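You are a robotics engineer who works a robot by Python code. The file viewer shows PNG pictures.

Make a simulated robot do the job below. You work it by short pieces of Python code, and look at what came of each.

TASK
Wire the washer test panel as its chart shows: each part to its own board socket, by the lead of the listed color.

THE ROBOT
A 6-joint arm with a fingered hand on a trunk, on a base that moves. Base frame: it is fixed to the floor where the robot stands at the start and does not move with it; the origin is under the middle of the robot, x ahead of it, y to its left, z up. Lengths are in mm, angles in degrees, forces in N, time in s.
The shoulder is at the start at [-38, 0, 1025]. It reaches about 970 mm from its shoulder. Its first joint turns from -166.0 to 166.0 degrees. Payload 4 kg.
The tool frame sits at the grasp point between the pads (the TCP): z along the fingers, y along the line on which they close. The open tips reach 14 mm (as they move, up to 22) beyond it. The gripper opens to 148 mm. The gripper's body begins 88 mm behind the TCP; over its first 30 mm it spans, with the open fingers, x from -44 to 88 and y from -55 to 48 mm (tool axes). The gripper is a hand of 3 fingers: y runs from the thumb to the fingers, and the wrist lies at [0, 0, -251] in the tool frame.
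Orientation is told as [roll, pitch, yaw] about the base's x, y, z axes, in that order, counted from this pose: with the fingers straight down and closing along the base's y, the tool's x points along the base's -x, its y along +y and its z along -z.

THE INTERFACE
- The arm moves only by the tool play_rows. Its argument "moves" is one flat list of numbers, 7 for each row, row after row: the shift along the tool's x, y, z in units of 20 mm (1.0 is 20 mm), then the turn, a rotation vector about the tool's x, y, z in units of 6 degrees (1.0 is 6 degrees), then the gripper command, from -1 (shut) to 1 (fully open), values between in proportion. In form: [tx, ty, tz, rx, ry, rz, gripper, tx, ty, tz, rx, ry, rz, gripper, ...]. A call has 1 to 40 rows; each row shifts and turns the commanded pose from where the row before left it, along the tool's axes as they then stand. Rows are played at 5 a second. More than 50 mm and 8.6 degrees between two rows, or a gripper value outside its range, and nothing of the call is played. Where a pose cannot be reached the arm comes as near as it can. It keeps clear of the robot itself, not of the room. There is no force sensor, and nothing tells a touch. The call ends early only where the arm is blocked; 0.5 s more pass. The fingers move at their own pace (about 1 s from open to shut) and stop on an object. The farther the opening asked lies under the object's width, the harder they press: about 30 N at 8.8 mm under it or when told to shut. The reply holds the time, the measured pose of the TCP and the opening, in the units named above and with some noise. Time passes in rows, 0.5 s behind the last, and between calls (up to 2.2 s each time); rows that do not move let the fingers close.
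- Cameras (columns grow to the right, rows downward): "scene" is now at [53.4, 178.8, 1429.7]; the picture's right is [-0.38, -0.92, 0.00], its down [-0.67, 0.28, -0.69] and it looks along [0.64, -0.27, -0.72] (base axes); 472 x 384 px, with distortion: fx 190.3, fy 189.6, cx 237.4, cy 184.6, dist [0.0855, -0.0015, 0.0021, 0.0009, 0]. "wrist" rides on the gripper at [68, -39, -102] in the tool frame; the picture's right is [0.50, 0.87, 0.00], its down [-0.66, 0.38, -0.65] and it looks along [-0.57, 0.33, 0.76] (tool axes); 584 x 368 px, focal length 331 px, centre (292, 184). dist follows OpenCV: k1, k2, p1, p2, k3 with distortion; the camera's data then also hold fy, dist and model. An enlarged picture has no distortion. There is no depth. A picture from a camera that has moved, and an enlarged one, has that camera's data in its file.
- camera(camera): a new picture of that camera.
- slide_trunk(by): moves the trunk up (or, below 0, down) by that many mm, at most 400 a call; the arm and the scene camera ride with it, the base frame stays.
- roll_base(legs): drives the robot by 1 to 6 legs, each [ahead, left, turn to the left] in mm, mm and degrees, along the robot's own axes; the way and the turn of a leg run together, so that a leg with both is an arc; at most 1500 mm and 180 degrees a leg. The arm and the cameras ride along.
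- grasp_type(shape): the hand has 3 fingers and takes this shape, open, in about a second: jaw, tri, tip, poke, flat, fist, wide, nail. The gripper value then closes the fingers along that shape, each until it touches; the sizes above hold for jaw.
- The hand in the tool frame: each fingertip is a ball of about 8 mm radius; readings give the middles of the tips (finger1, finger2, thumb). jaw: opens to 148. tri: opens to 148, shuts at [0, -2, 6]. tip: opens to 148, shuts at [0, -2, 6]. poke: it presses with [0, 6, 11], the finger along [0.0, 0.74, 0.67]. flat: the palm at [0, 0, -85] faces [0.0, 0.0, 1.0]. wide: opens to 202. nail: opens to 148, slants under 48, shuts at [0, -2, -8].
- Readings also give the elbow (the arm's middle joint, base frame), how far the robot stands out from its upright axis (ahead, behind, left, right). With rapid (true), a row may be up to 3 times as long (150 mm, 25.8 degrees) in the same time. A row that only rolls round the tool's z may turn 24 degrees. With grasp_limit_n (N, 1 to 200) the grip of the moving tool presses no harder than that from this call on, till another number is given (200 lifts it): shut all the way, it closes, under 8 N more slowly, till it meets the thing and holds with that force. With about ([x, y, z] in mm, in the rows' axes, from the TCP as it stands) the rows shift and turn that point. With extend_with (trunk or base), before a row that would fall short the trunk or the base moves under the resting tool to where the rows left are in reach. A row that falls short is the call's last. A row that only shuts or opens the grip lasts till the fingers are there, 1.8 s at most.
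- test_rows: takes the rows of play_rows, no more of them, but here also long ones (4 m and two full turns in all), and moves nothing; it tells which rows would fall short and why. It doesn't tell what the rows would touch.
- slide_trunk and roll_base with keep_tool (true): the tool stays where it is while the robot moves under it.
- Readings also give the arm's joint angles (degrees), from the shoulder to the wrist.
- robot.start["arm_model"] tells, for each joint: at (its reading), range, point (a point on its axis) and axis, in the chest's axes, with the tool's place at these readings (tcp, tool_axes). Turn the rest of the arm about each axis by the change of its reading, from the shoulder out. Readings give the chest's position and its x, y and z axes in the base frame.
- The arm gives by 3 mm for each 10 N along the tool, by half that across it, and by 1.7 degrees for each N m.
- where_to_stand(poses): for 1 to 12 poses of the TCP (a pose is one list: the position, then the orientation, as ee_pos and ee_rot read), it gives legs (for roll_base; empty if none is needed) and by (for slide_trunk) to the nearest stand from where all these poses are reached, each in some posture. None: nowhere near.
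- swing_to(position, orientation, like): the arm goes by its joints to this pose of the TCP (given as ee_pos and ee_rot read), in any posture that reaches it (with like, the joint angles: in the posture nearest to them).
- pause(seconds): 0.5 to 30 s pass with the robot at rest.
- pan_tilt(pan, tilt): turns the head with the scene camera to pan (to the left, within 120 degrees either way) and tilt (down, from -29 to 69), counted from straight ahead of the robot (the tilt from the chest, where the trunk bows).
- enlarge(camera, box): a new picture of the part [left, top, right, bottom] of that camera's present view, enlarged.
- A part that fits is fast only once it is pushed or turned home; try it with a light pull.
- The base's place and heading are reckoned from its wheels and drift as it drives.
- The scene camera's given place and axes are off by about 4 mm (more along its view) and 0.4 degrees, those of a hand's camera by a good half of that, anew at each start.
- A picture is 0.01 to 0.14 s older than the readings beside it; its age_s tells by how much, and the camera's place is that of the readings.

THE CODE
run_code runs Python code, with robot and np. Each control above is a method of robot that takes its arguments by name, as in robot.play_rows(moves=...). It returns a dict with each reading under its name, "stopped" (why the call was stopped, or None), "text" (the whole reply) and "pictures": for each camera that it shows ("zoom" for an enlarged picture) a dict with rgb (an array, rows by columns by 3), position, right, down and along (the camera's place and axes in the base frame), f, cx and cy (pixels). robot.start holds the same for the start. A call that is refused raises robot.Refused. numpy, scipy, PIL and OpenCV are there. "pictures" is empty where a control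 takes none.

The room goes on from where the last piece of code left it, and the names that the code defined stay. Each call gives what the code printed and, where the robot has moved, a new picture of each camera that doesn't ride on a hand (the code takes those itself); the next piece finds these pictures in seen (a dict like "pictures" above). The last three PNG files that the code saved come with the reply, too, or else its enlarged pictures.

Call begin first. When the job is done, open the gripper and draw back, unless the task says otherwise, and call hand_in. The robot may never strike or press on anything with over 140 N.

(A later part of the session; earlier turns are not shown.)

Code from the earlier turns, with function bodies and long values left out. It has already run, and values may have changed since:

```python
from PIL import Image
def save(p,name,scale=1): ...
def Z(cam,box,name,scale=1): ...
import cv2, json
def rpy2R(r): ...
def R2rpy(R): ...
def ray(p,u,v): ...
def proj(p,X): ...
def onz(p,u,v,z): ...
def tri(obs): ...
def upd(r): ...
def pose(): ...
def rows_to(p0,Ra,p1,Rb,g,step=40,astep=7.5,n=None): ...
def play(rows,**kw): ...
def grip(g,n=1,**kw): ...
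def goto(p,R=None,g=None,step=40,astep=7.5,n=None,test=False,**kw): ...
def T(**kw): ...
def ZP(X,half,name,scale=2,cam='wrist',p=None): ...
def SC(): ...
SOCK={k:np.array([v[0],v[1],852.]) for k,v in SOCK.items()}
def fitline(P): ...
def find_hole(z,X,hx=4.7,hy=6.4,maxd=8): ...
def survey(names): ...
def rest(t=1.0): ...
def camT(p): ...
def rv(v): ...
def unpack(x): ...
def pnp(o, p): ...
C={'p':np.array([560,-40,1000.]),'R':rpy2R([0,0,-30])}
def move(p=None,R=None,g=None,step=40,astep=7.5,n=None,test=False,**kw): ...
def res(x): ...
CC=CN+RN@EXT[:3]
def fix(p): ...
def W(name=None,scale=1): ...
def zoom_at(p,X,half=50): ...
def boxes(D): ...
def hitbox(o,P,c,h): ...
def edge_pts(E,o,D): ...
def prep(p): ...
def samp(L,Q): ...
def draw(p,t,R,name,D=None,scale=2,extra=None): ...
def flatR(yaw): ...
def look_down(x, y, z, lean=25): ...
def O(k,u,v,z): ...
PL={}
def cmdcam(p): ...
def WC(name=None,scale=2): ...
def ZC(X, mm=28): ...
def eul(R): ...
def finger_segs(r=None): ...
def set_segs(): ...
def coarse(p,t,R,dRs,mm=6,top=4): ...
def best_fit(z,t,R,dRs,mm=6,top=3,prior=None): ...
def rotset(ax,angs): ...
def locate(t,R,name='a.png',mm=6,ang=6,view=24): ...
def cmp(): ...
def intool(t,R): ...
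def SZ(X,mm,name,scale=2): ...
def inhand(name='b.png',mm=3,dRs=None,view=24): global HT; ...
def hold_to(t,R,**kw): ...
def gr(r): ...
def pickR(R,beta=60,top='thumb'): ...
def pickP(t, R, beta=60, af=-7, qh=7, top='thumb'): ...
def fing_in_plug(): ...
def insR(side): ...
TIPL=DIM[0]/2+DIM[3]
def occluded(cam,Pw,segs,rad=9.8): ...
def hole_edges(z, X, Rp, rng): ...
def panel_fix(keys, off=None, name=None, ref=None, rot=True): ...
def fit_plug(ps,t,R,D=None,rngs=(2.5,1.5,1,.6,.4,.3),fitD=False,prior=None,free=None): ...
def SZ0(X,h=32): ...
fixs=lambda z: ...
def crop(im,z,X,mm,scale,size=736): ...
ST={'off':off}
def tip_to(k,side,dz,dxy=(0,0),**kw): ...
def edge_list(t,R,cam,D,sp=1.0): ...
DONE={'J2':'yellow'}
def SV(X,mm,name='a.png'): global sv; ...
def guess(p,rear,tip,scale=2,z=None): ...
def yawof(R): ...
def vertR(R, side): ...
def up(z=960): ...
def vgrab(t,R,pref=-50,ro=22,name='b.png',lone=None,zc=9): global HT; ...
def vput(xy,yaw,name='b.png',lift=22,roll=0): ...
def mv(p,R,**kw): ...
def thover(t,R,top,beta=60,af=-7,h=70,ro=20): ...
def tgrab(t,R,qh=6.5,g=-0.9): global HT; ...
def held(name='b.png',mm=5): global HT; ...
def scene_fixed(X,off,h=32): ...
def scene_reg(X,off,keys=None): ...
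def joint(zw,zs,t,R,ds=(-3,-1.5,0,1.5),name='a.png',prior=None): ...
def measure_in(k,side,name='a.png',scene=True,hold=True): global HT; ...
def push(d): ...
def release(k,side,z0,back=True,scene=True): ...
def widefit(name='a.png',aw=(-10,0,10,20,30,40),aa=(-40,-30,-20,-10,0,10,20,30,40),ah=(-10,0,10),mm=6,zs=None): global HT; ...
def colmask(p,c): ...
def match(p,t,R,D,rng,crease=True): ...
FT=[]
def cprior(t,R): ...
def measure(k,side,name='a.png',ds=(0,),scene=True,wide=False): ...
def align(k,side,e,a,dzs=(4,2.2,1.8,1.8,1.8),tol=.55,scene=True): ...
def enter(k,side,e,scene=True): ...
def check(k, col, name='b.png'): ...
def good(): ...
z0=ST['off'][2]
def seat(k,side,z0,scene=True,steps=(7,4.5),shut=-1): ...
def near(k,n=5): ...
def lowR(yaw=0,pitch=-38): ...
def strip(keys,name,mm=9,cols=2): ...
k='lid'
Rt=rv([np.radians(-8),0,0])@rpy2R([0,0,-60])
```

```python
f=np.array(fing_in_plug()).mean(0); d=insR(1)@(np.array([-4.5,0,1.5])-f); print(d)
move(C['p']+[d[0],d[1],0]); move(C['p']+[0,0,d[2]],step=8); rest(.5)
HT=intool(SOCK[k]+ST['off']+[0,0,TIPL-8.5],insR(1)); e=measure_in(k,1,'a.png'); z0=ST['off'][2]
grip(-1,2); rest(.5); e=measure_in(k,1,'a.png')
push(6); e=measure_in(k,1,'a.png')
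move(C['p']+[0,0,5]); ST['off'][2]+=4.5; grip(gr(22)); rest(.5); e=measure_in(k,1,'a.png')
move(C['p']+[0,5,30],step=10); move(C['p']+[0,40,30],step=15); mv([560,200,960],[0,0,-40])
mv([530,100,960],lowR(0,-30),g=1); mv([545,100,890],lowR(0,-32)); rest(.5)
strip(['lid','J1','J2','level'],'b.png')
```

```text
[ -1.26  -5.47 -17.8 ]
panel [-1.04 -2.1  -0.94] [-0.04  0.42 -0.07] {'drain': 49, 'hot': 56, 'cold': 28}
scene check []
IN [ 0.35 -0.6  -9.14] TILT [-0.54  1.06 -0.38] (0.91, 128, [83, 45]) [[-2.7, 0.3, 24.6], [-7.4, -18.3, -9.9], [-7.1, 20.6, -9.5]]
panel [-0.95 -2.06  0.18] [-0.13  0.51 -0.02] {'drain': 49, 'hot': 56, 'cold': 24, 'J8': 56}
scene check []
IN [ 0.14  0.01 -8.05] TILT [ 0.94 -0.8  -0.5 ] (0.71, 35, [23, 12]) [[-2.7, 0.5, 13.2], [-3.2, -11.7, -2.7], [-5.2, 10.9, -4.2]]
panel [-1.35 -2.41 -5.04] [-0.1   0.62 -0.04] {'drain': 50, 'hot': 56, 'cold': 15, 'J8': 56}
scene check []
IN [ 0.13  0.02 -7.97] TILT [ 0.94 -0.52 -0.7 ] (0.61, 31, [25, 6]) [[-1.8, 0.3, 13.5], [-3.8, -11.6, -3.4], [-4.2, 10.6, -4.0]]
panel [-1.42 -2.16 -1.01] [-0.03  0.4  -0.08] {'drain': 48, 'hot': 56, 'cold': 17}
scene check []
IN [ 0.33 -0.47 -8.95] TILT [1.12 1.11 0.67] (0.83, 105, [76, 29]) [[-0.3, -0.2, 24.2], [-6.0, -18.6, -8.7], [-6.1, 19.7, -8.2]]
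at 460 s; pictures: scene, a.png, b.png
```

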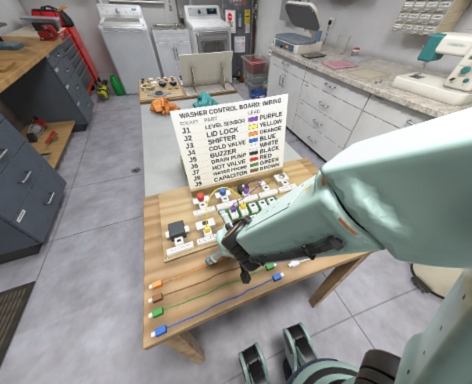

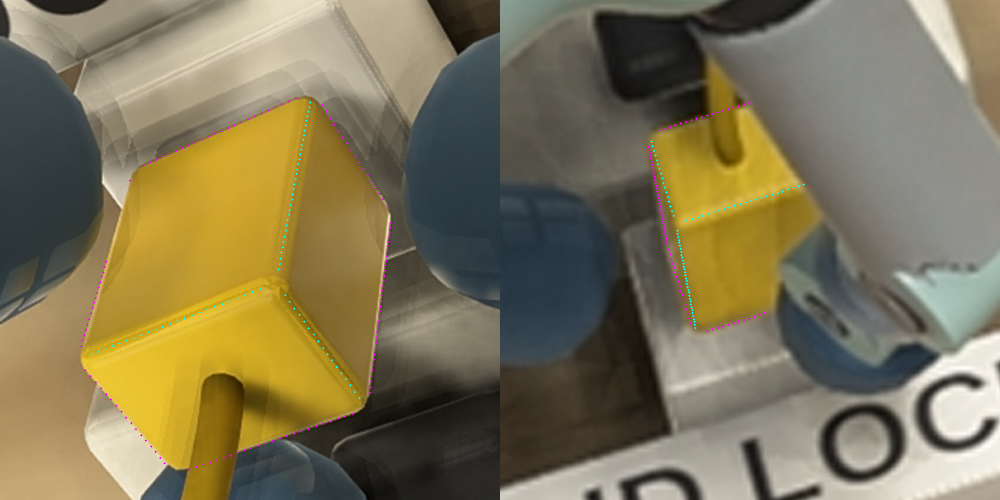

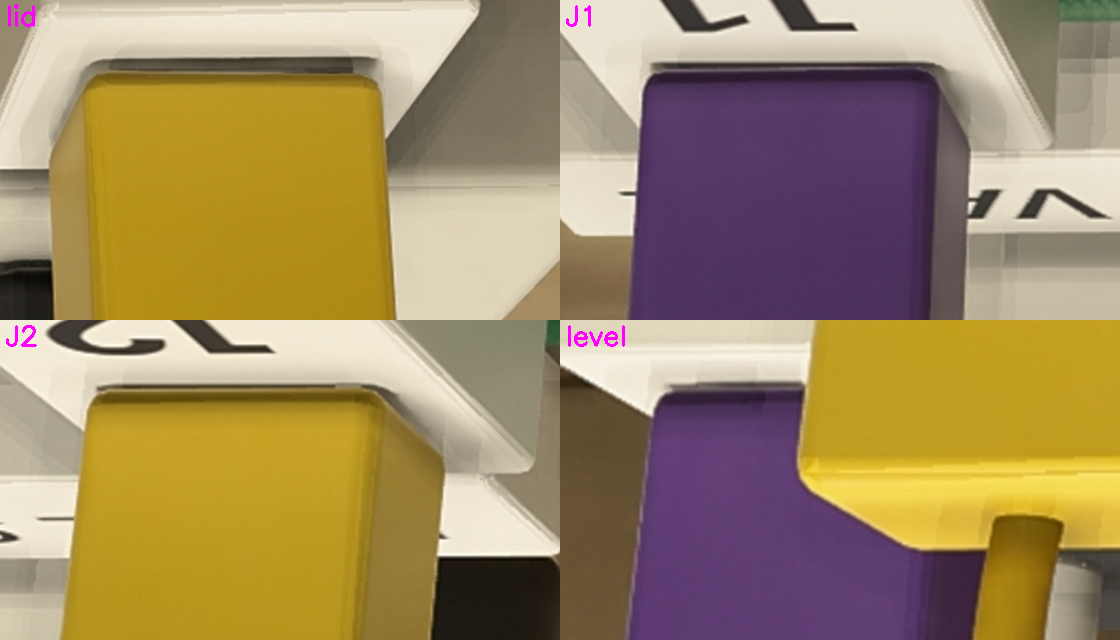

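```python
def levelview(y,x=440,yaw=0,z=862,pitch=-58):
    R=lowR(yaw,pitch); P=np.array([x,y,z])-R@CC
    mv(P+[0,0,40],R,g=gr(40)); mv(P,R,step=15); rest(.5); print(P)
levelview(130,yaw=-12)
WC('a.png'); strip(['lid','J1','J2','level'],'b.png')
```

```text
Traceback (most recent call last):
  File "code80", line 5, in <module>
    levelview(130,yaw=-12)
    ~~~~~~~~~^^^^^^^^^^^^^
  File "code80", line 4, in levelview
    mv(P+[0,0,40],R,g=gr(40)); mv(P,R,step=15); rest(.5); print(P)
    ~~^^^^^^^^^^^^^^^^^^^^^^^
  File "code46", line 4, in mv
    if not tx.startswith('every'): raise RuntimeError(tx)
                                   ^^^^^^^^^^^^^^^^^^^^^^
RuntimeError: would fall short: row 2, 3, 4 (row 2: joint 3 at its end (1 is at the shoulder); short by 6.0 mm and 6.0 degrees; the last pose is in reach with the trunk moved by -150.0 mm; with extend_with the robot looks for a place from which the rows are in reach)
fingertips at the last pose, as now bent (base frame): [[565.0, 178.0, 875.0], [614.0, 94.0, 980.0], [535.0, 39.0, 875.0]]
at 460 s; pictures: scene
```

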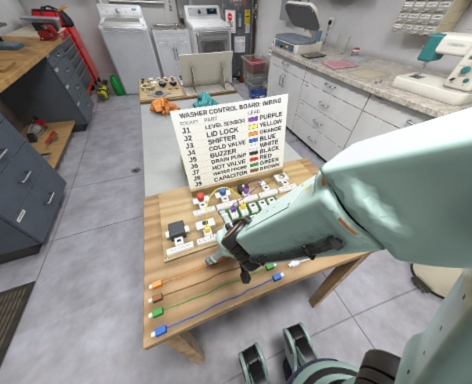

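```python
mv([540,190,930],lowR(-42,-35),g=gr(45))
levelview(285,x=470,yaw=-42,z=866,pitch=-56)
WC('a.png'); strip(['lid','J1','J2','level'],'b.png')
```

```text
[565.52 198.46 872.13]
at 465 s; pictures: scene, a.png, b.png
```

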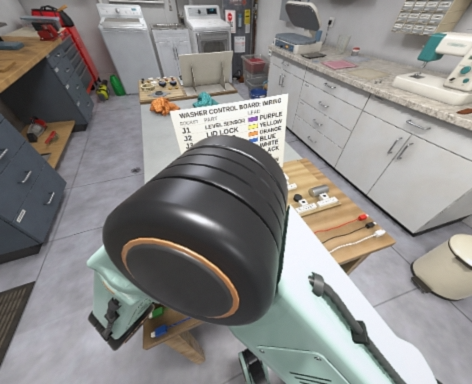

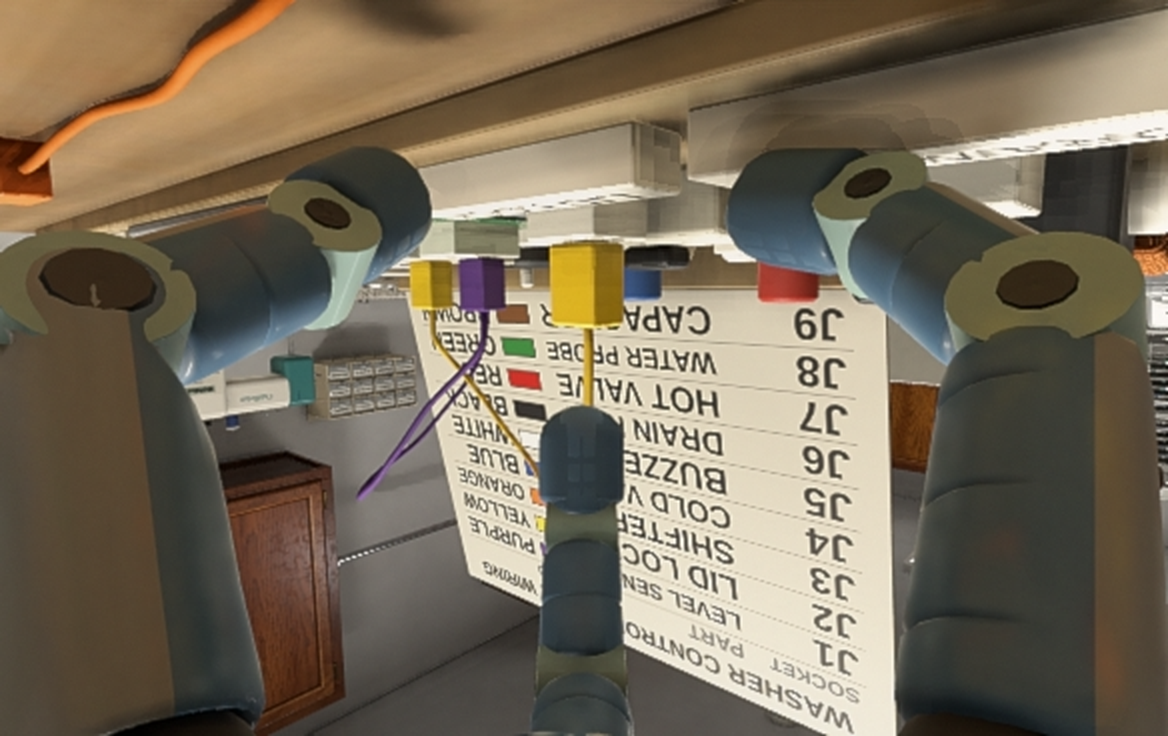

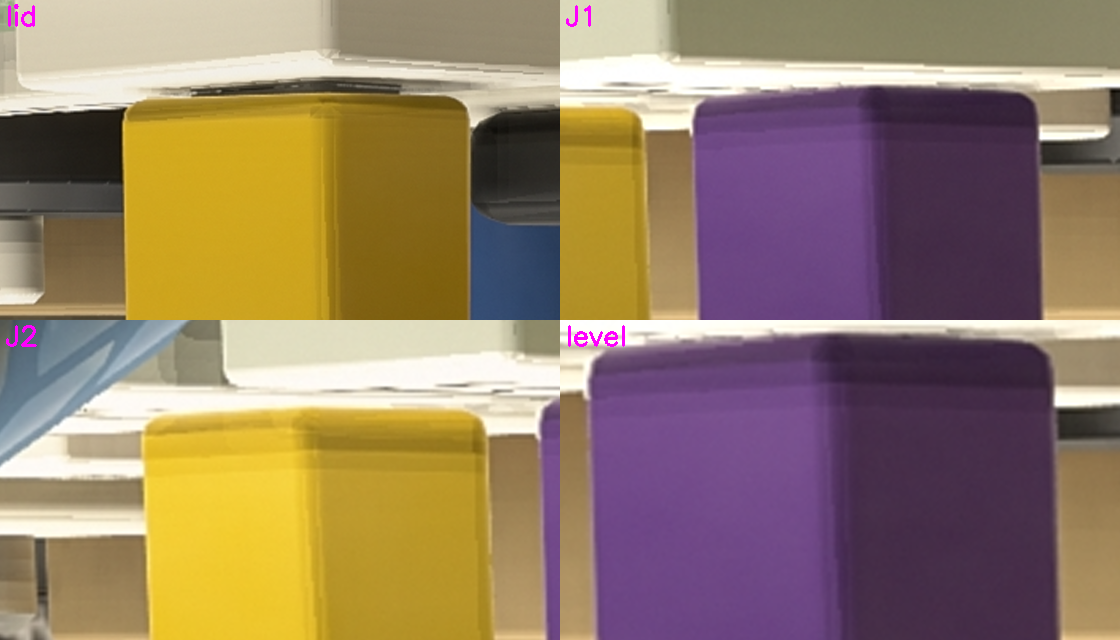

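```python
mv(C['p']+[0,0,50],C['R']); mv([560,195,940],[0,0,-60],g=gr(23))
k='lid'; Rt=rv([np.radians(-8),0,0])@rpy2R([0,0,-60]); ST['top']=0
mv([575,200,930],Rt); mv([618,185,915],Rt,step=15); mv([617,157,895],Rt,step=10); mv([616.7,156,878],Rt,step=8); rest(.5)
ST['off']=np.array([-1,-2.,-1]); HT=intool(SOCK[k]+ST['off']+[0,0,TIPL-8.7],insR(1)); e=measure_in(k,1,None)
f=np.array(fing_in_plug()).mean(0); d=insR(1)@(np.array([-5,0,1.5])-f); print(d); move(C['p']+d); rest(.5)
HT=intool(SOCK[k]+ST['off']+[0,0,TIPL-8.7],insR(1)); e=measure_in(k,1,None); z0=ST['off'][2]
ims=[]
def snap(): 
    z=ZC(SOCK[k]+ST['off']+[-7,9,1],10); ims.append(z['rgb'])
snap(); grip(-1,2); rest(.5); e=measure_in(k,1,None); snap()
push(6); e=measure_in(k,1,None); snap()
push(5); e=measure_in(k,1,None); snap()
Image.fromarray(np.vstack([np.hstack(ims[:2]),np.hstack(ims[2:])])).save('a.png')
```

```text
panel [-1.85 -1.46 -1.02] [-0.29  0.33  0.04] {'drain': 36, 'hot': 56, 'cold': 23}
scene check []
IN [ 0.21 -0.48 -8.58] TILT [0.74 0.92 0.72] (0.8, 111, [75, 36]) [[-1.7, 0.0, 22.7], [-7.4, -20.3, -9.3], [-7.1, 20.2, -9.6]]
[-0.03  0.23 -0.4 ]
panel [-1.9  -1.25 -0.29] [-0.28  0.37  0.06] {'drain': 42, 'hot': 56, 'cold': 23}
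scene check []
IN [ 0.27 -0.5  -8.73] TILT [0.67 0.94 0.69] (0.81, 114, [78, 36]) [[-0.7, 0.0, 22.7], [-6.4, -20.3, -9.3], [-6.1, 20.2, -9.6]]
panel [-1.81 -2.06  1.35] [-0.35  0.47  0.18] {'drain': 45, 'hot': 56, 'cold': 27, 'J8': 54}
scene check []
IN [ 0.12 -0.01 -7.91] TILT [ 0.79 -0.81 -0.06] (0.74, 39, [26, 13]) [[-3.0, -1.0, 13.1], [-3.8, -12.6, -1.9], [-4.8, 11.0, -5.5]]
panel [-1.89 -2.61 -3.93] [-0.37  0.68  0.12] {'drain': 47, 'hot': 56, 'cold': 23, 'J8': 56}
scene check []
IN [ 0.09 -0.03 -7.82] TILT [ 1.   -0.97 -0.08] (0.63, 33, [25, 8]) [[-1.7, -0.9, 12.8], [-2.5, -11.3, -2.1], [-4.0, 10.8, -4.9]]
panel [-1.93 -3.26 -7.89] [-0.31  0.84  0.14] {'drain': 49, 'hot': 56, 'cold': 29, 'J8': 56}
scene check []
IN [ 0.09 -0.04 -8.09] TILT [ 0.99 -0.99 -0.07] (0.49, 25, [24, 1]) [[-1.3, -1.3, 13.3], [-1.8, -12.7, -2.2], [-3.3, 10.8, -4.2]]
at 478 s; pictures: scene, a.png
```

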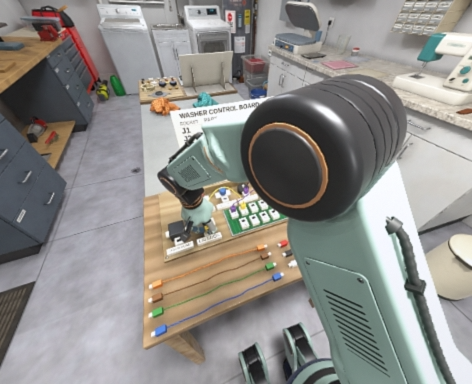

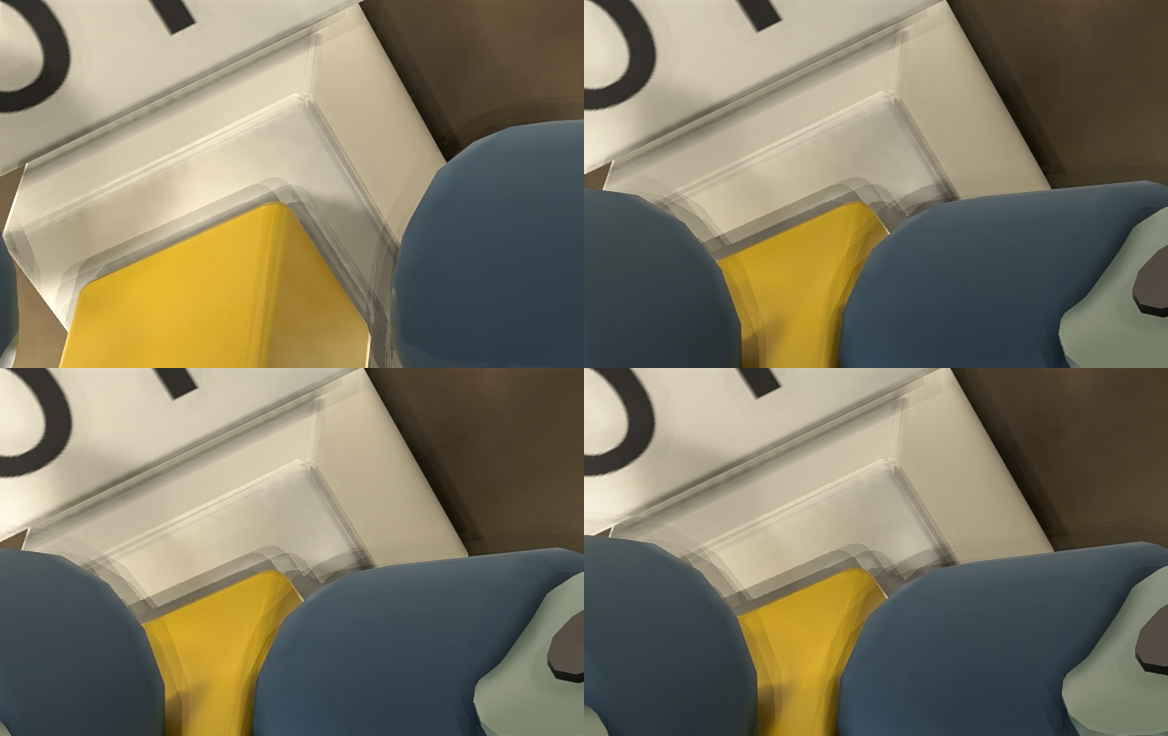

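```python
ims=[]
move(C['p']+[0,0,10],n=4); ST['off']=np.array([-1.8,-2,1.]); rest(.5); e=measure_in(k,1,None); snap()
move(C['p']+[0,0,2]); rest(.5); ST['off'][2]+=1.5; e=measure_in(k,1,None); snap()
Image.fromarray(np.hstack(ims)).save('a.png')
```

```text
panel [-1.9  -3.18  0.94] [-0.36  0.57  0.11] {'drain': 48, 'hot': 56, 'cold': 34, 'J8': 56}
scene check []
IN [ 0.13 -0.02 -7.95] TILT [ 1.28 -1.36 -0.59] (0.73, 36, [24, 12]) [[-2.0, -0.6, 12.7], [-2.8, -12.8, -2.1], [-4.4, 10.6, -4.3]]
panel [-1.98 -3.03  2.19] [-0.4   0.52  0.12] {'drain': 46, 'hot': 56, 'cold': 28, 'J8': 56}
scene check []
IN [ 0.09 -0.01 -7.2 ] TILT [ 1.55 -1.35 -0.8 ] (0.71, 35, [23, 12]) [[-1.9, -0.7, 12.6], [-4.1, -11.9, -2.5], [-4.4, 10.5, -4.4]]
at 480 s; pictures: scene, a.png
```

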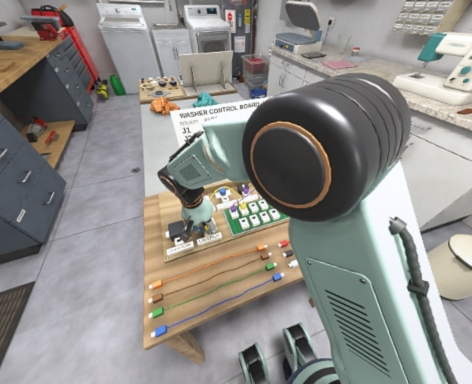

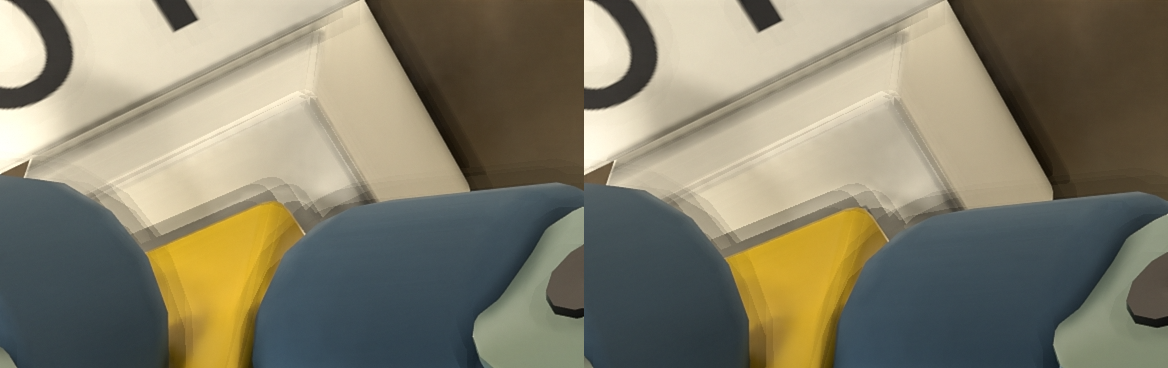

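```python
ims=[]
move(C['p']+[0,0,-5],n=3); ST['off'][2]-=4; rest(.5); e=measure_in(k,1,None); snap()
move(C['p']+[0,0,-6],n=4); ST['off'][2]-=5; rest(.5); e=measure_in(k,1,None); snap()
move(C['p']+[0,0,5.5],n=3); ST['off'][2]+=5; grip(gr(22)); rest(.5); e=measure_in(k,1,None); snap(); ims.append(ims[0]*0)
Image.fromarray(np.vstack([np.hstack(ims[:2]),np.hstack(ims[2:])])).save('a.png')
move(C['p']+[0,5,30],step=10); move(C['p']+[0,40,30],step=15); mv([560,200,960],[0,0,-40])
mv([540,190,930],lowR(-42,-35),g=gr(45))
levelview(270,x=460,yaw=-44,z=866,pitch=-56)
strip(['lid','J1','J2','level'],'b.png')
```

```text
panel [-2.07 -3.07 -2.28] [-0.38  0.67  0.11] {'drain': 47, 'hot': 56, 'cold': 29, 'J8': 56}
scene check []
IN [ 0.07 -0.01 -7.11] TILT [ 1.7  -1.19 -0.93] (0.72, 36, [24, 12]) [[-1.3, -0.7, 12.7], [-3.5, -12.0, -2.4], [-3.8, 10.4, -4.3]]
panel [-2.04 -3.57 -7.06] [-0.32  0.79  0.15] {'drain': 49, 'hot': 56, 'cold': 28, 'J8': 56}
scene check []
IN [ 0.16 -0.02 -8.13] TILT [ 1.53 -1.03 -0.73] (0.54, 26, [25, 1]) [[-1.1, -0.5, 13.2], [-3.3, -11.8, -2.0], [-3.5, 10.7, -3.8]]
panel [-1.11 -2.07 -0.82] [-0.25  0.39  0.07] {'drain': 52, 'hot': 56, 'cold': 11}
scene check []
IN [ 0.41 -0.52 -8.99] TILT [ 1.18 -0.09  0.22] (0.85, 117, [84, 33]) [[2.5, 0.1, 23.5], [-4.0, -18.9, -9.0], [-2.7, 19.9, -9.0]]
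[552.44 180.17 872.13]
at 494 s; pictures: scene, a.png, b.png
```

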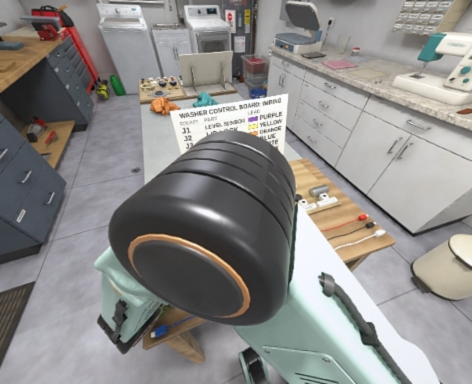

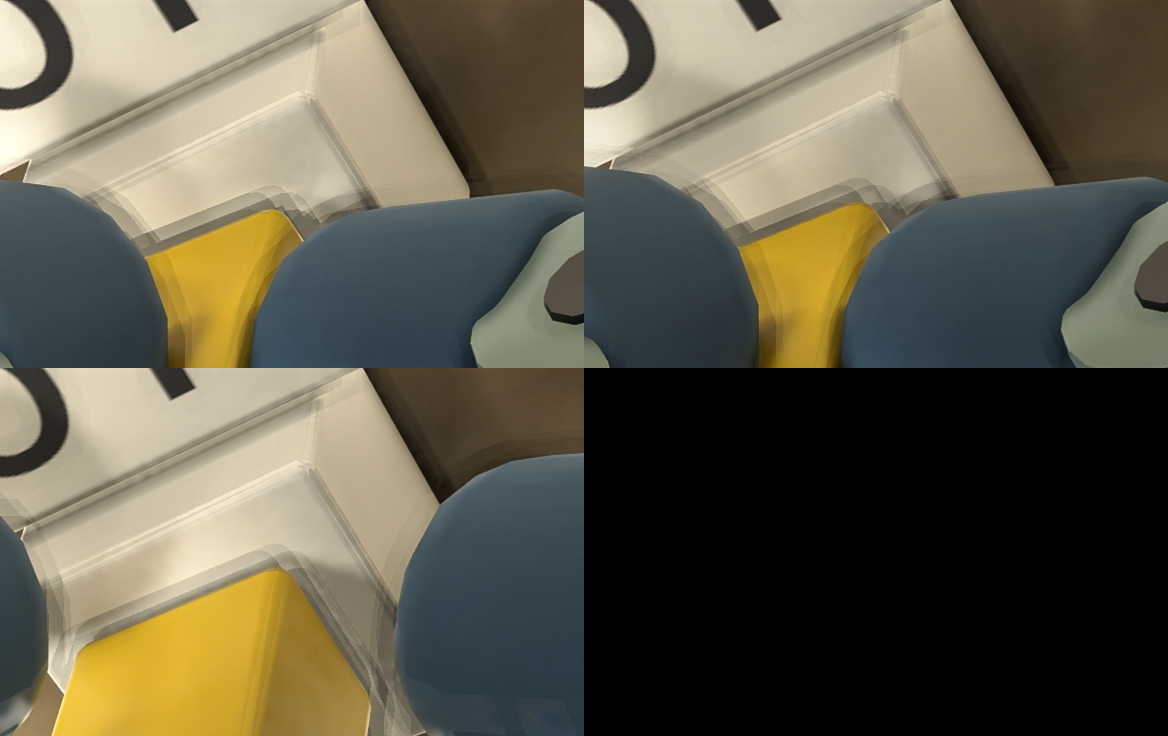

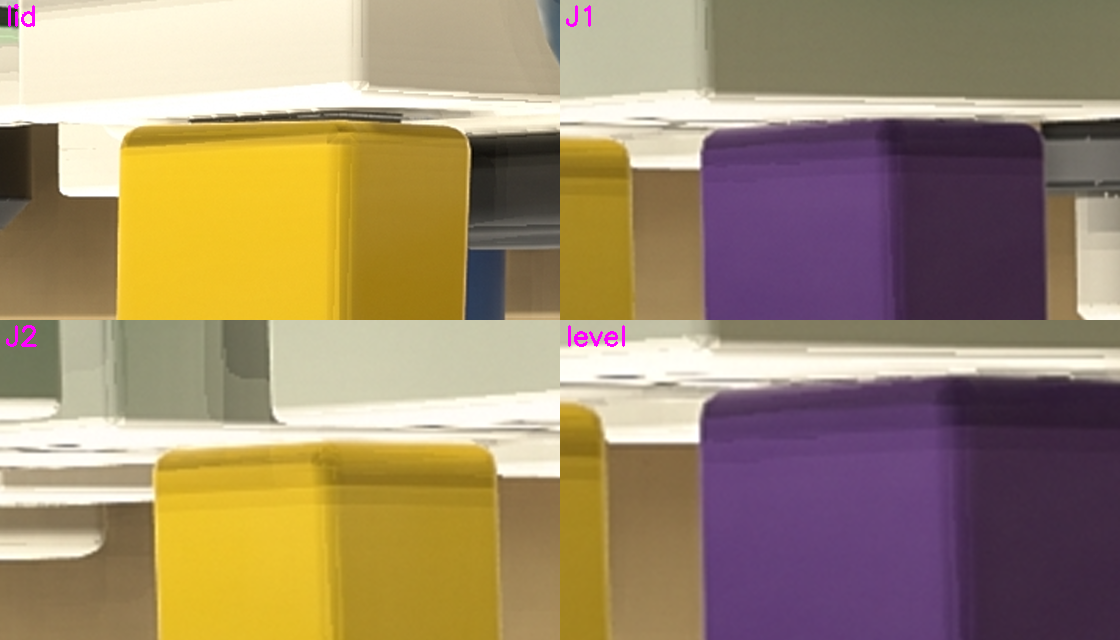

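```python
def quiet(fn,*a,**k):
    import io,contextlib
    b=io.StringIO()
    try:
        with contextlib.redirect_stdout(b): return fn(*a,**k)
    finally:
        L=[l for l in b.getvalue().splitlines() if not l.startswith(('scene check',))]
        print('\n'.join(L))
mv(C['p']+[0,0,60],C['R']); mv([520,100,960],[0,0,-40])
ST['col']='orange'; FT.clear()
t,R=vgrab(*PL['orangeI'],lone=1,ro=21,name='c.png')
t,R=vput([530,-175],-80,lift=30)
t,R=thover(t,R,'thumb',beta=60); WC('c.png');
```

```text
plug [512.49   1.94 829.21] [ -0.36  -0.42 -95.02] (1.0, 111, [111])
plug [513.14   1.86 829.73] [ -0.32  -0.45 -95.7 ] (0.99, 72, [72])
in hand [-4.78  4.56  8.06] a [-0.45 -0.89 -0.01] h [-0.01  0.02 -1.  ] (1.0, 44, [44]) [[10.7, 6.2, 4.9], [-16.7, 9.3, 6.2], [0.3, -14.6, 5.7]]
[ -0.81  -0.72 -98.17]
plug [ 528.92 -172.59  830.4 ] [ -0.55  -0.07 -81.96] (1.0, 96, [96])
plug [ 528.62 -173.23  829.91] [ -0.81  -0.09 -81.76] (0.92, 46, [46])
at 516 s; pictures: scene, b.png, a.png, c.png
```

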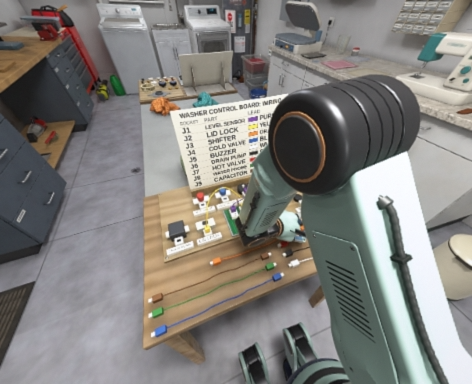

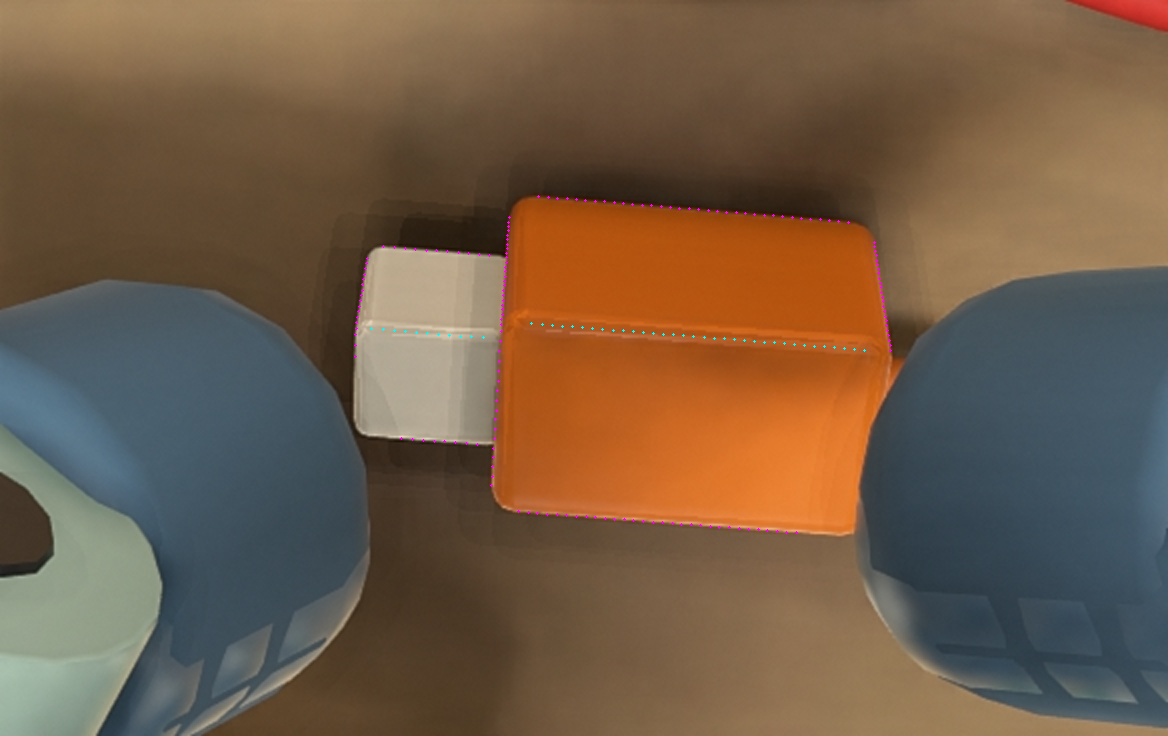

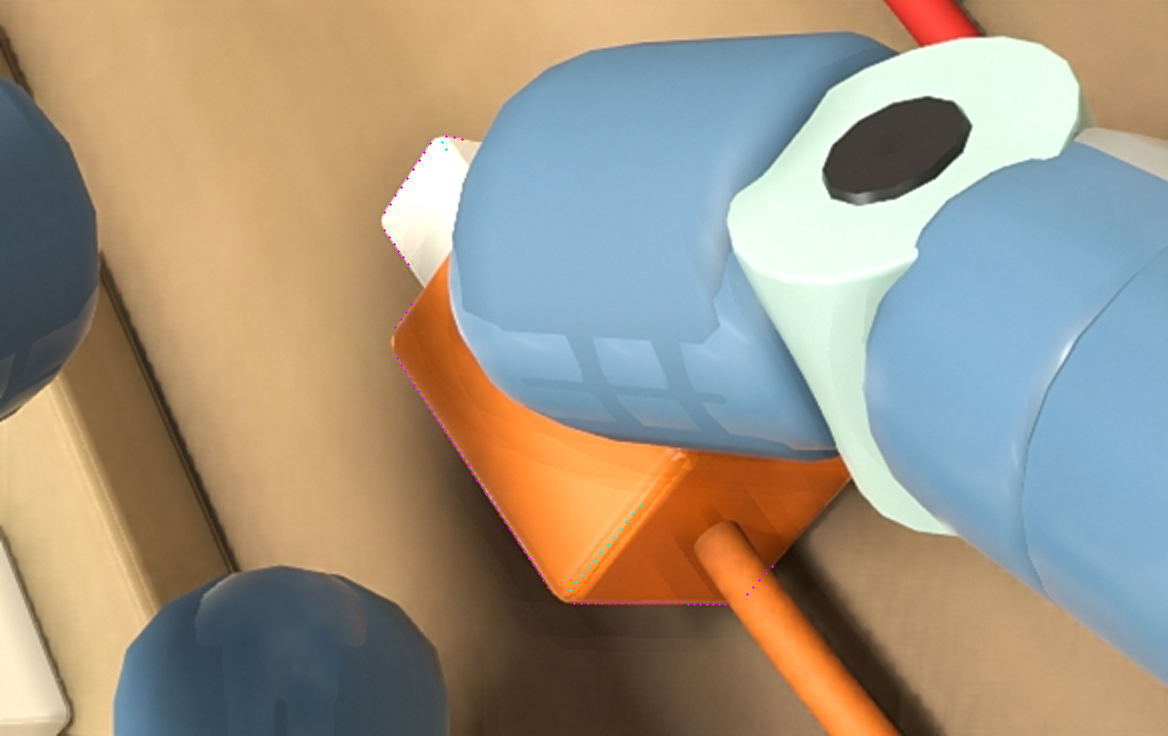

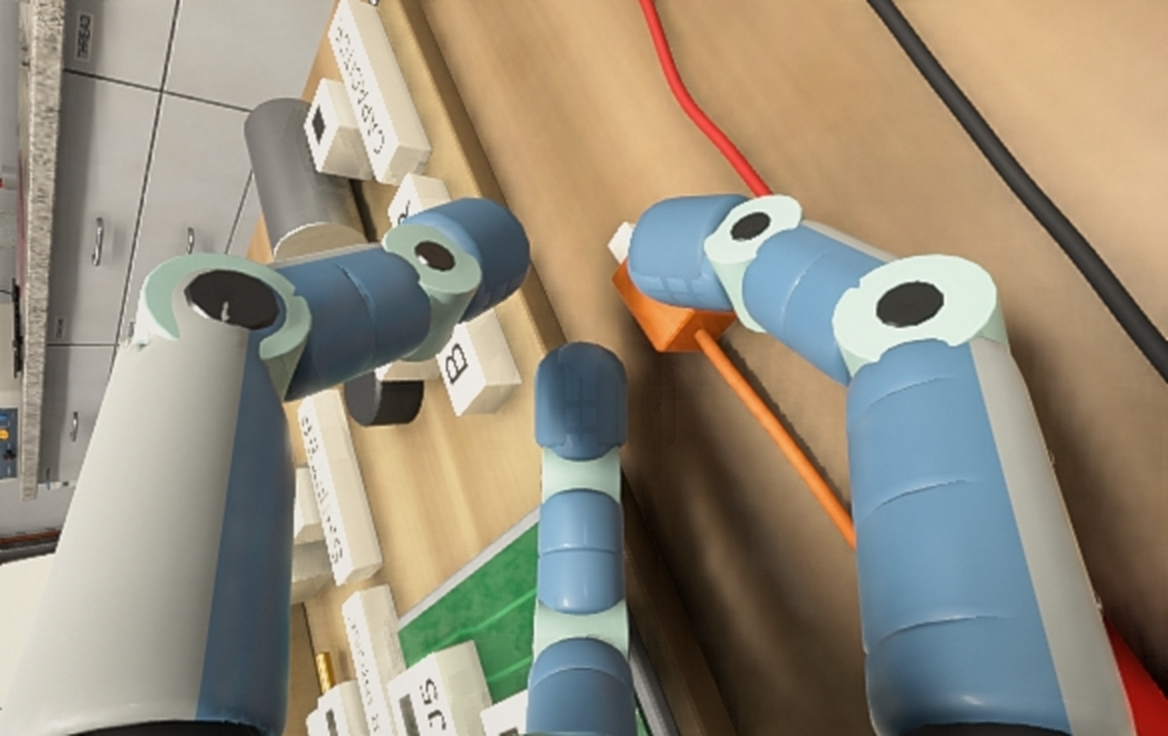

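```python
o=tgrab(t,R,g=-0.91,qh=6)
if o is not None and good():
    ST['off']=np.array([-1.,-1.5,0]); FT.clear()
    hold_to([540,-140,895],flatR(-90),step=25); hold_to([570,-80,910],insR(-1))
    hold_to(SOCK['J3']+[-40,-5,TIPL+25],insR(-1),step=20); tip_to('J3',-1,20,step=12); tip_to('J3',-1,9,step=12); rest(.5)
    e,a=quiet(measure,'J3',-1,wide=True); SV([640,20,880],170,'c.png')
```

```text
plug [ 529.65 -172.15  829.63] [ -0.17  -1.11 -82.29] (0.96, 81, [81])
plug [ 529.3  -172.52  828.09] [ -0.14  -1.13 -82.38] (0.97, 76, [76])
open [[-7.7, -17.5, 0.6], [-8.5, 17.9, 1.2], [6.9, 0.6, 24.6]]
held [-0.39  4.04 11.35] lean 27.1 [[-4.7, -14.0, 1.5], [-5.1, 11.9, 1.9], [1.0, 0.4, 14.7]] 9.3
panel [-0.15 -2.82  1.53] [-0.2   0.37 -0.1 ] {'J3': 39, 'J4': 50, 'J5': 56, 'J6': 56}
TIP [-1.09  2.6   8.04] TILT [ 3.29 -1.28 -0.14] fingers [[-4.5, -13.1, 1.4], [-5.9, 13.0, 1.5], [-1.3, -0.4, 14.3]] w 9.7
   q (0.75, 86, [36, 50])
at 529 s; pictures: scene, b.png, a.png, c.png
```

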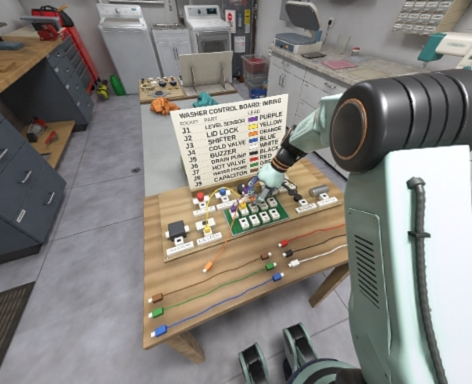

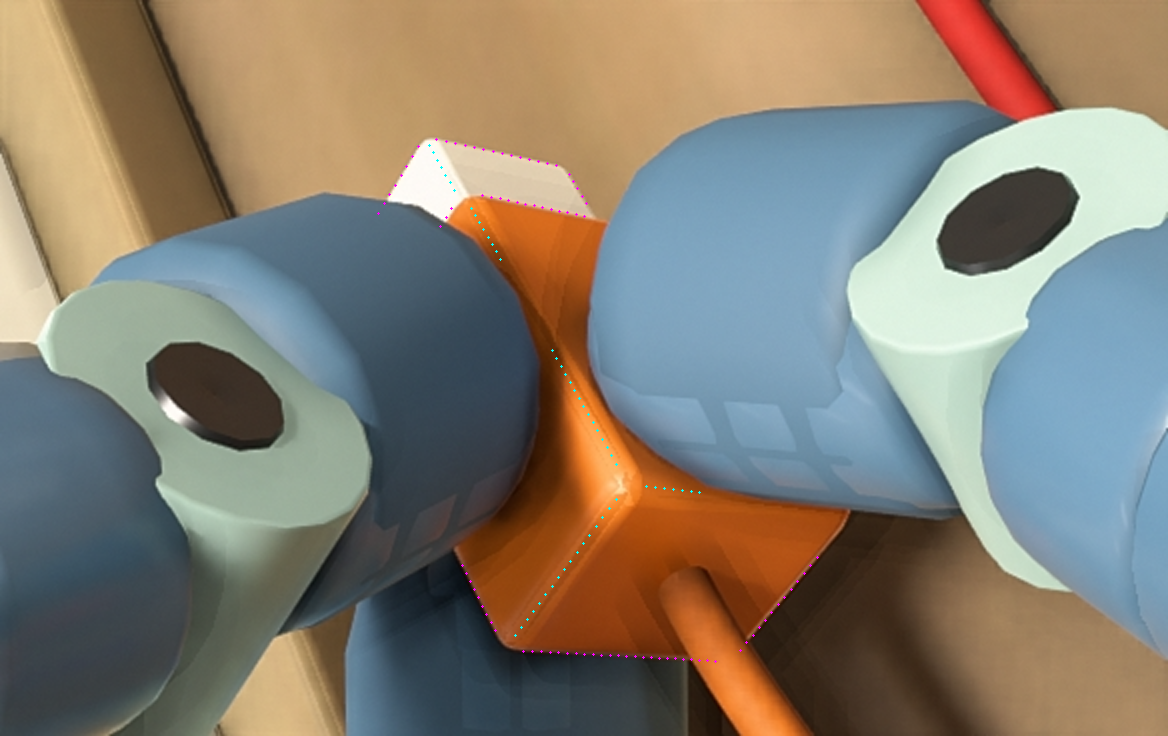

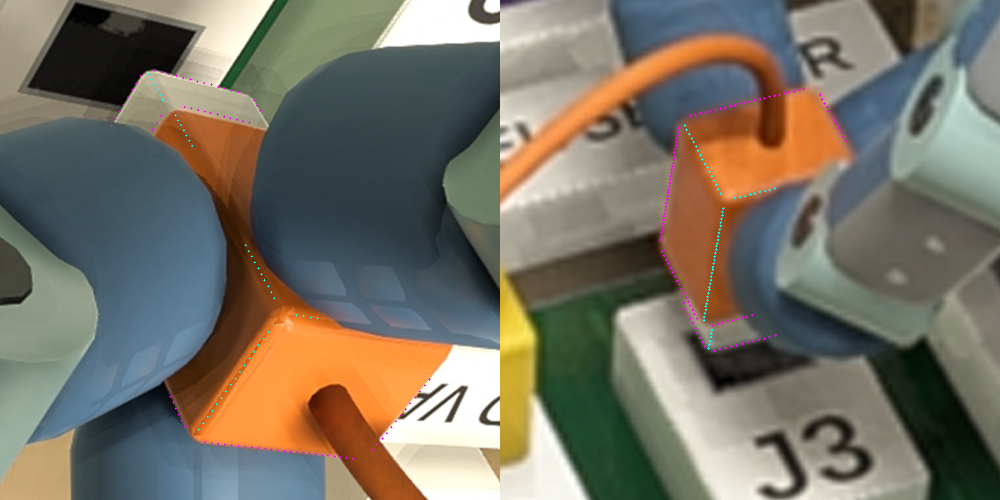

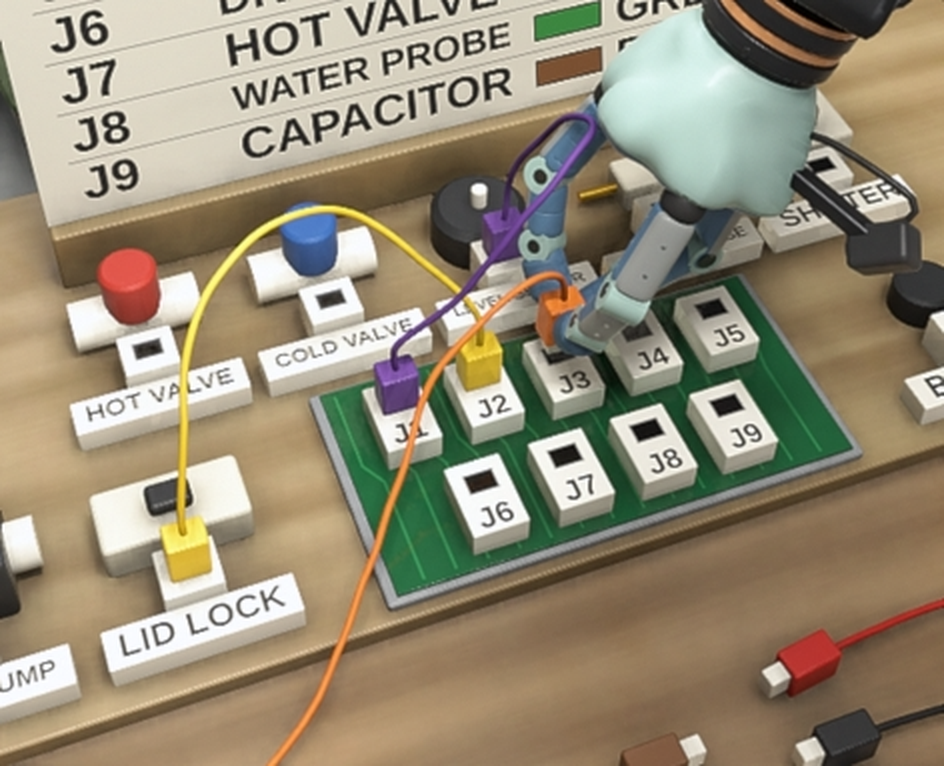

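```python
def release(k,side,z0,scene=True,ro=20):
    d=z0-ST['off'][2]; move(C['p']+[0,0,d+.3],n=3); ST['off'][2]+=d+.3; rest(.5)
    move(C['p']+[0,0,-.8]); ST['off'][2]-=.8; grip(gr(ro)); rest(.5)
    return measure_in(k,side,'c.png',scene=scene)
def insert(k,side,e,a,scene=True):
    e,a=align(k,side,e,a,scene=scene); ST['z0']=z0=ST['off'][2]
    if np.abs(e[:2]).max()>.75: print('NOT ALIGNED'); return False
    h0=HT[0].copy(); e=enter(k,side,e,scene=scene)
    if e[2]>-1.8 or z0-ST['off'][2]>2.8 or np.linalg.norm(HT[0]-h0)>2.5: print('ENTRY DOUBTFUL',HT[0]-h0); return False
    return finish(k,side,scene)
def finish(k,side,scene=True):
    DONE[k]=ST['col']; z0=ST['z0']
    e=seat(k,side,z0,scene=scene,steps=(6,4.5))
    if e[2]>-7.8: print('NOT HOME'); return False
    e=release(k,side,z0,scene); return True
_pf=panel_fix
def panel_fix(*a,**k):
    import io,contextlib
    b=io.StringIO()
    with contextlib.redirect_stdout(b): o=_pf(*a,**k)
    s=b.getvalue(); print('  off',o.round(1),s[s.find('{'):].strip(),end=' '); return o
_sreg=scene_reg
def scene_reg(*a,**k):
    import io,contextlib
    with contextlib.redirect_stdout(io.StringIO()): return _sreg(*a,**k)
ok=insert('J3',-1,e,a); print(ok)
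```

```text
off [-0.9 -3.1  0.8] {'J3': 33, 'J4': 56, 'J7': 44, 'J5': 56, 'J6': 56} TIP [0.66 0.24 4.84] TILT [ 0.1  -0.11  0.13] fingers [[-4.5, -13.0, 1.3], [-5.4, 12.2, 1.6], [-1.3, -0.3, 14.3]] w 9.6
   q (0.74, 83, [34, 49])
  off [-1.3 -3.2  1.1] {'J3': 29, 'J4': 56, 'J7': 50, 'J5': 56, 'J6': 56} TIP [0.67 0.24 1.78] TILT [-0.03 -0.1   0.57] fingers [[-4.5, -13.1, 1.3], [-5.4, 12.1, 1.7], [-1.3, -0.4, 14.3]] w 9.6
   q (0.77, 86, [37, 49])
  off [-0.5 -2.8  1.2] {'J3': 12, 'J4': 56, 'J7': 56, 'J5': 56, 'J6': 56} TIP [-0.65 -0.39  1.85] TILT [ 0.05 -0.16  0.65] fingers [[-4.4, -13.0, 1.2], [-5.3, 12.2, 1.7], [-1.2, -0.4, 14.3]] w 9.6
   q (0.75, 84, [35, 49])
  off [-0.1 -2.5  1.2] {'J4': 56, 'J7': 56, 'J5': 56, 'J6': 56} TIP [-0.64 -0.36  1.75] TILT [ 0.05 -0.14  0.68] fingers [[-4.4, -13.0, 1.2], [-5.3, 12.2, 1.7], [-1.3, -0.4, 14.3]] w 9.6
   q (0.76, 85, [36, 49])
  off [-0.9 -2.8  1.2] {'J3': 29, 'J4': 56, 'J7': 52, 'J5': 56, 'J6': 56} TIP [0.66 0.22 1.73] TILT [ 0.02 -0.09  0.53] fingers [[-4.5, -13.0, 1.3], [-5.4, 12.2, 1.7], [-1.3, -0.4, 14.3]] w 9.6
   q (0.77, 86, [37, 49])
  off [-0.8 -2.7 -0.8] {'J3': 17, 'J4': 49, 'J7': 56, 'J5': 56, 'J6': 56, 'cold': 43} IN [ 0.16  0.02 -2.6 ] TILT [0.   0.33 0.09] (0.76, 65, [22, 43]) [[-4.1, -11.3, 1.4], [-5.1, 12.1, 1.7], [-0.9, -0.3, 14.4]]
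  off [-0.8 -1.8 -3.2] {'J4': 51, 'J7': 56, 'J5': 56, 'J6': 56, 'cold': 56, 'probe': 42} IN [ 0.03 -0.04 -4.37] TILT [-1.26 -0.25  0.45] (0.81, 67, [19, 48]) [[-2.4, -11.1, 4.4], [-2.2, 11.9, 4.6], [-2.0, -0.1, 13.4]]
  off [-0.7 -1.4 -3.5] {'J4': 45, 'J7': 56, 'J5': 56, 'J6': 56, 'cold': 56, 'probe': 43} IN [ 0.04 -0.07 -8.36] TILT [-0.92 -0.25  0.29] (0.82, 69, [19, 50]) [[-3.2, -11.2, 4.3], [-2.0, 11.8, 4.8], [-1.9, -0.2, 13.6]]
  off [-0.7 -1.2 -4.1] {'J4': 44, 'J7': 56, 'J5': 56, 'J6': 56, 'cold': 56, 'probe': 45} IN [ 0.03 -0.08 -9.56] TILT [-0.78 -0.06  0.17] (0.92, 70, [20, 50]) [[-3.0, -11.2, 4.5], [-1.9, 11.8, 4.9], [-1.7, -0.2, 13.8]]
  off [-0.5 -1.  -6. ] {'J4': 45, 'J7': 56, 'J5': 56, 'J6': 56, 'cold': 56, 'probe': 47} IN [ 0.03 -0.07 -9.57] TILT [-0.74 -0.09  0.14] (0.92, 68, [19, 49]) [[-2.8, -11.3, 4.7], [-2.9, 11.5, 3.8], [-1.8, 0.5, 13.8]]
arm give 7.2
  off [-1.2 -3.   0.1] {'J4': 22, 'J7': 56, 'J5': 53, 'J6': 56, 'cold': 56, 'probe': 15} IN [ 0.38  0.04 -9.43] TILT [-0.53 -0.83 -0.03] (0.79, 85, [41, 44]) [[-6.4, -16.6, -3.3], [-4.1, 17.5, -3.9], [5.9, 1.2, 22.0]]
True
at 545 s; pictures: scene, b.png, a.png, c.png
```

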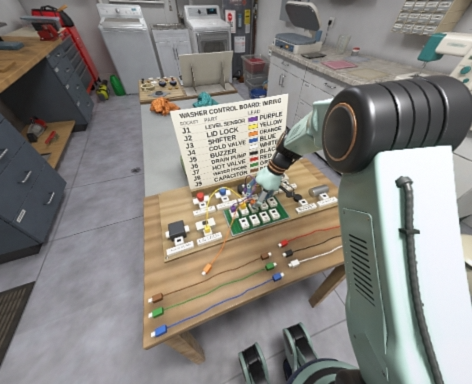

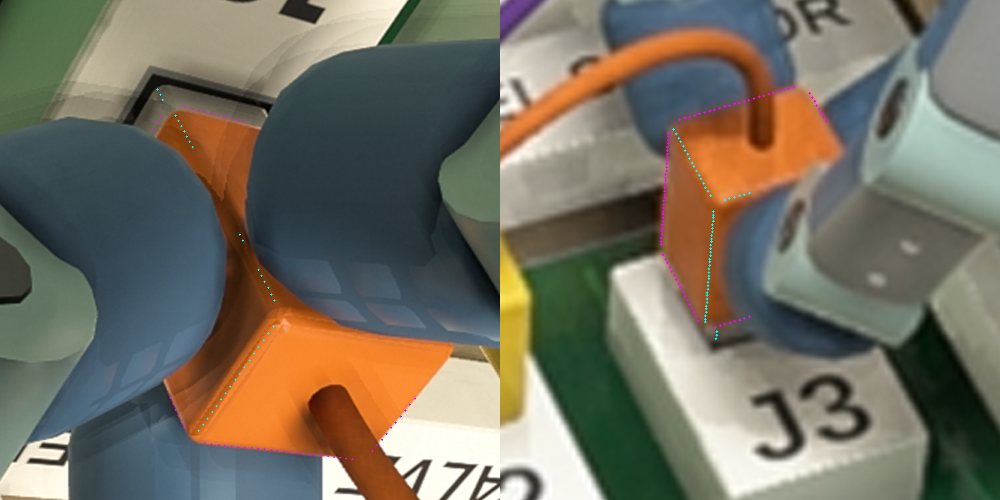

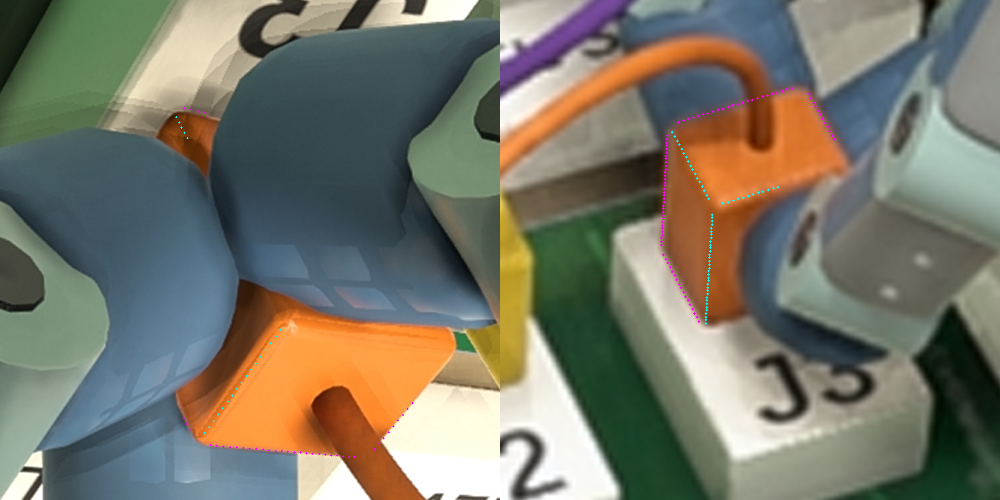

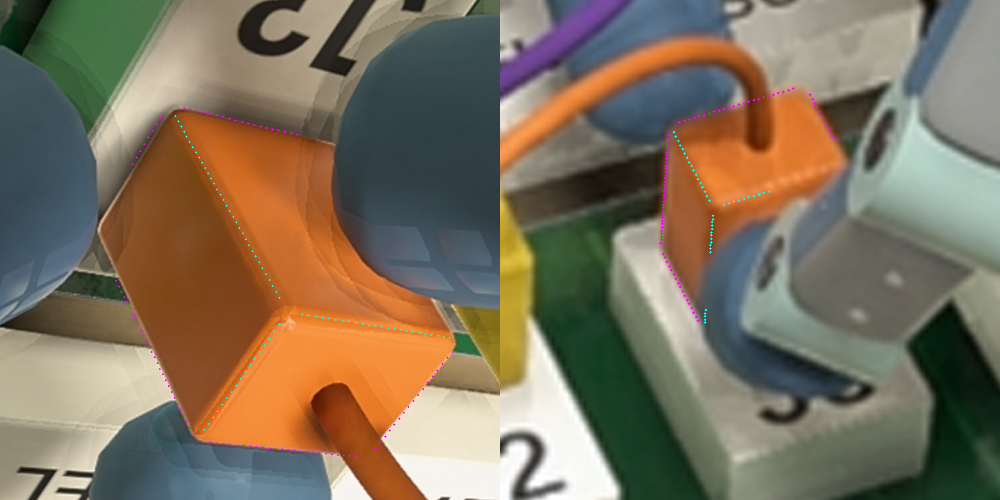

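```python
def retreat(side,dx=-100):
    move(C['p']+[0,10*side,14],step=10); move(C['p']+[0,45*side,55],step=15); move(C['p']+[dx,20*side,50],step=25)
def park(): mv([490,-280,1020],[0,0,-30]); rest(.5)
retreat(-1); park(); SV([580,60,850],190);
```

```text
at 551 s; pictures: scene, a.png
```

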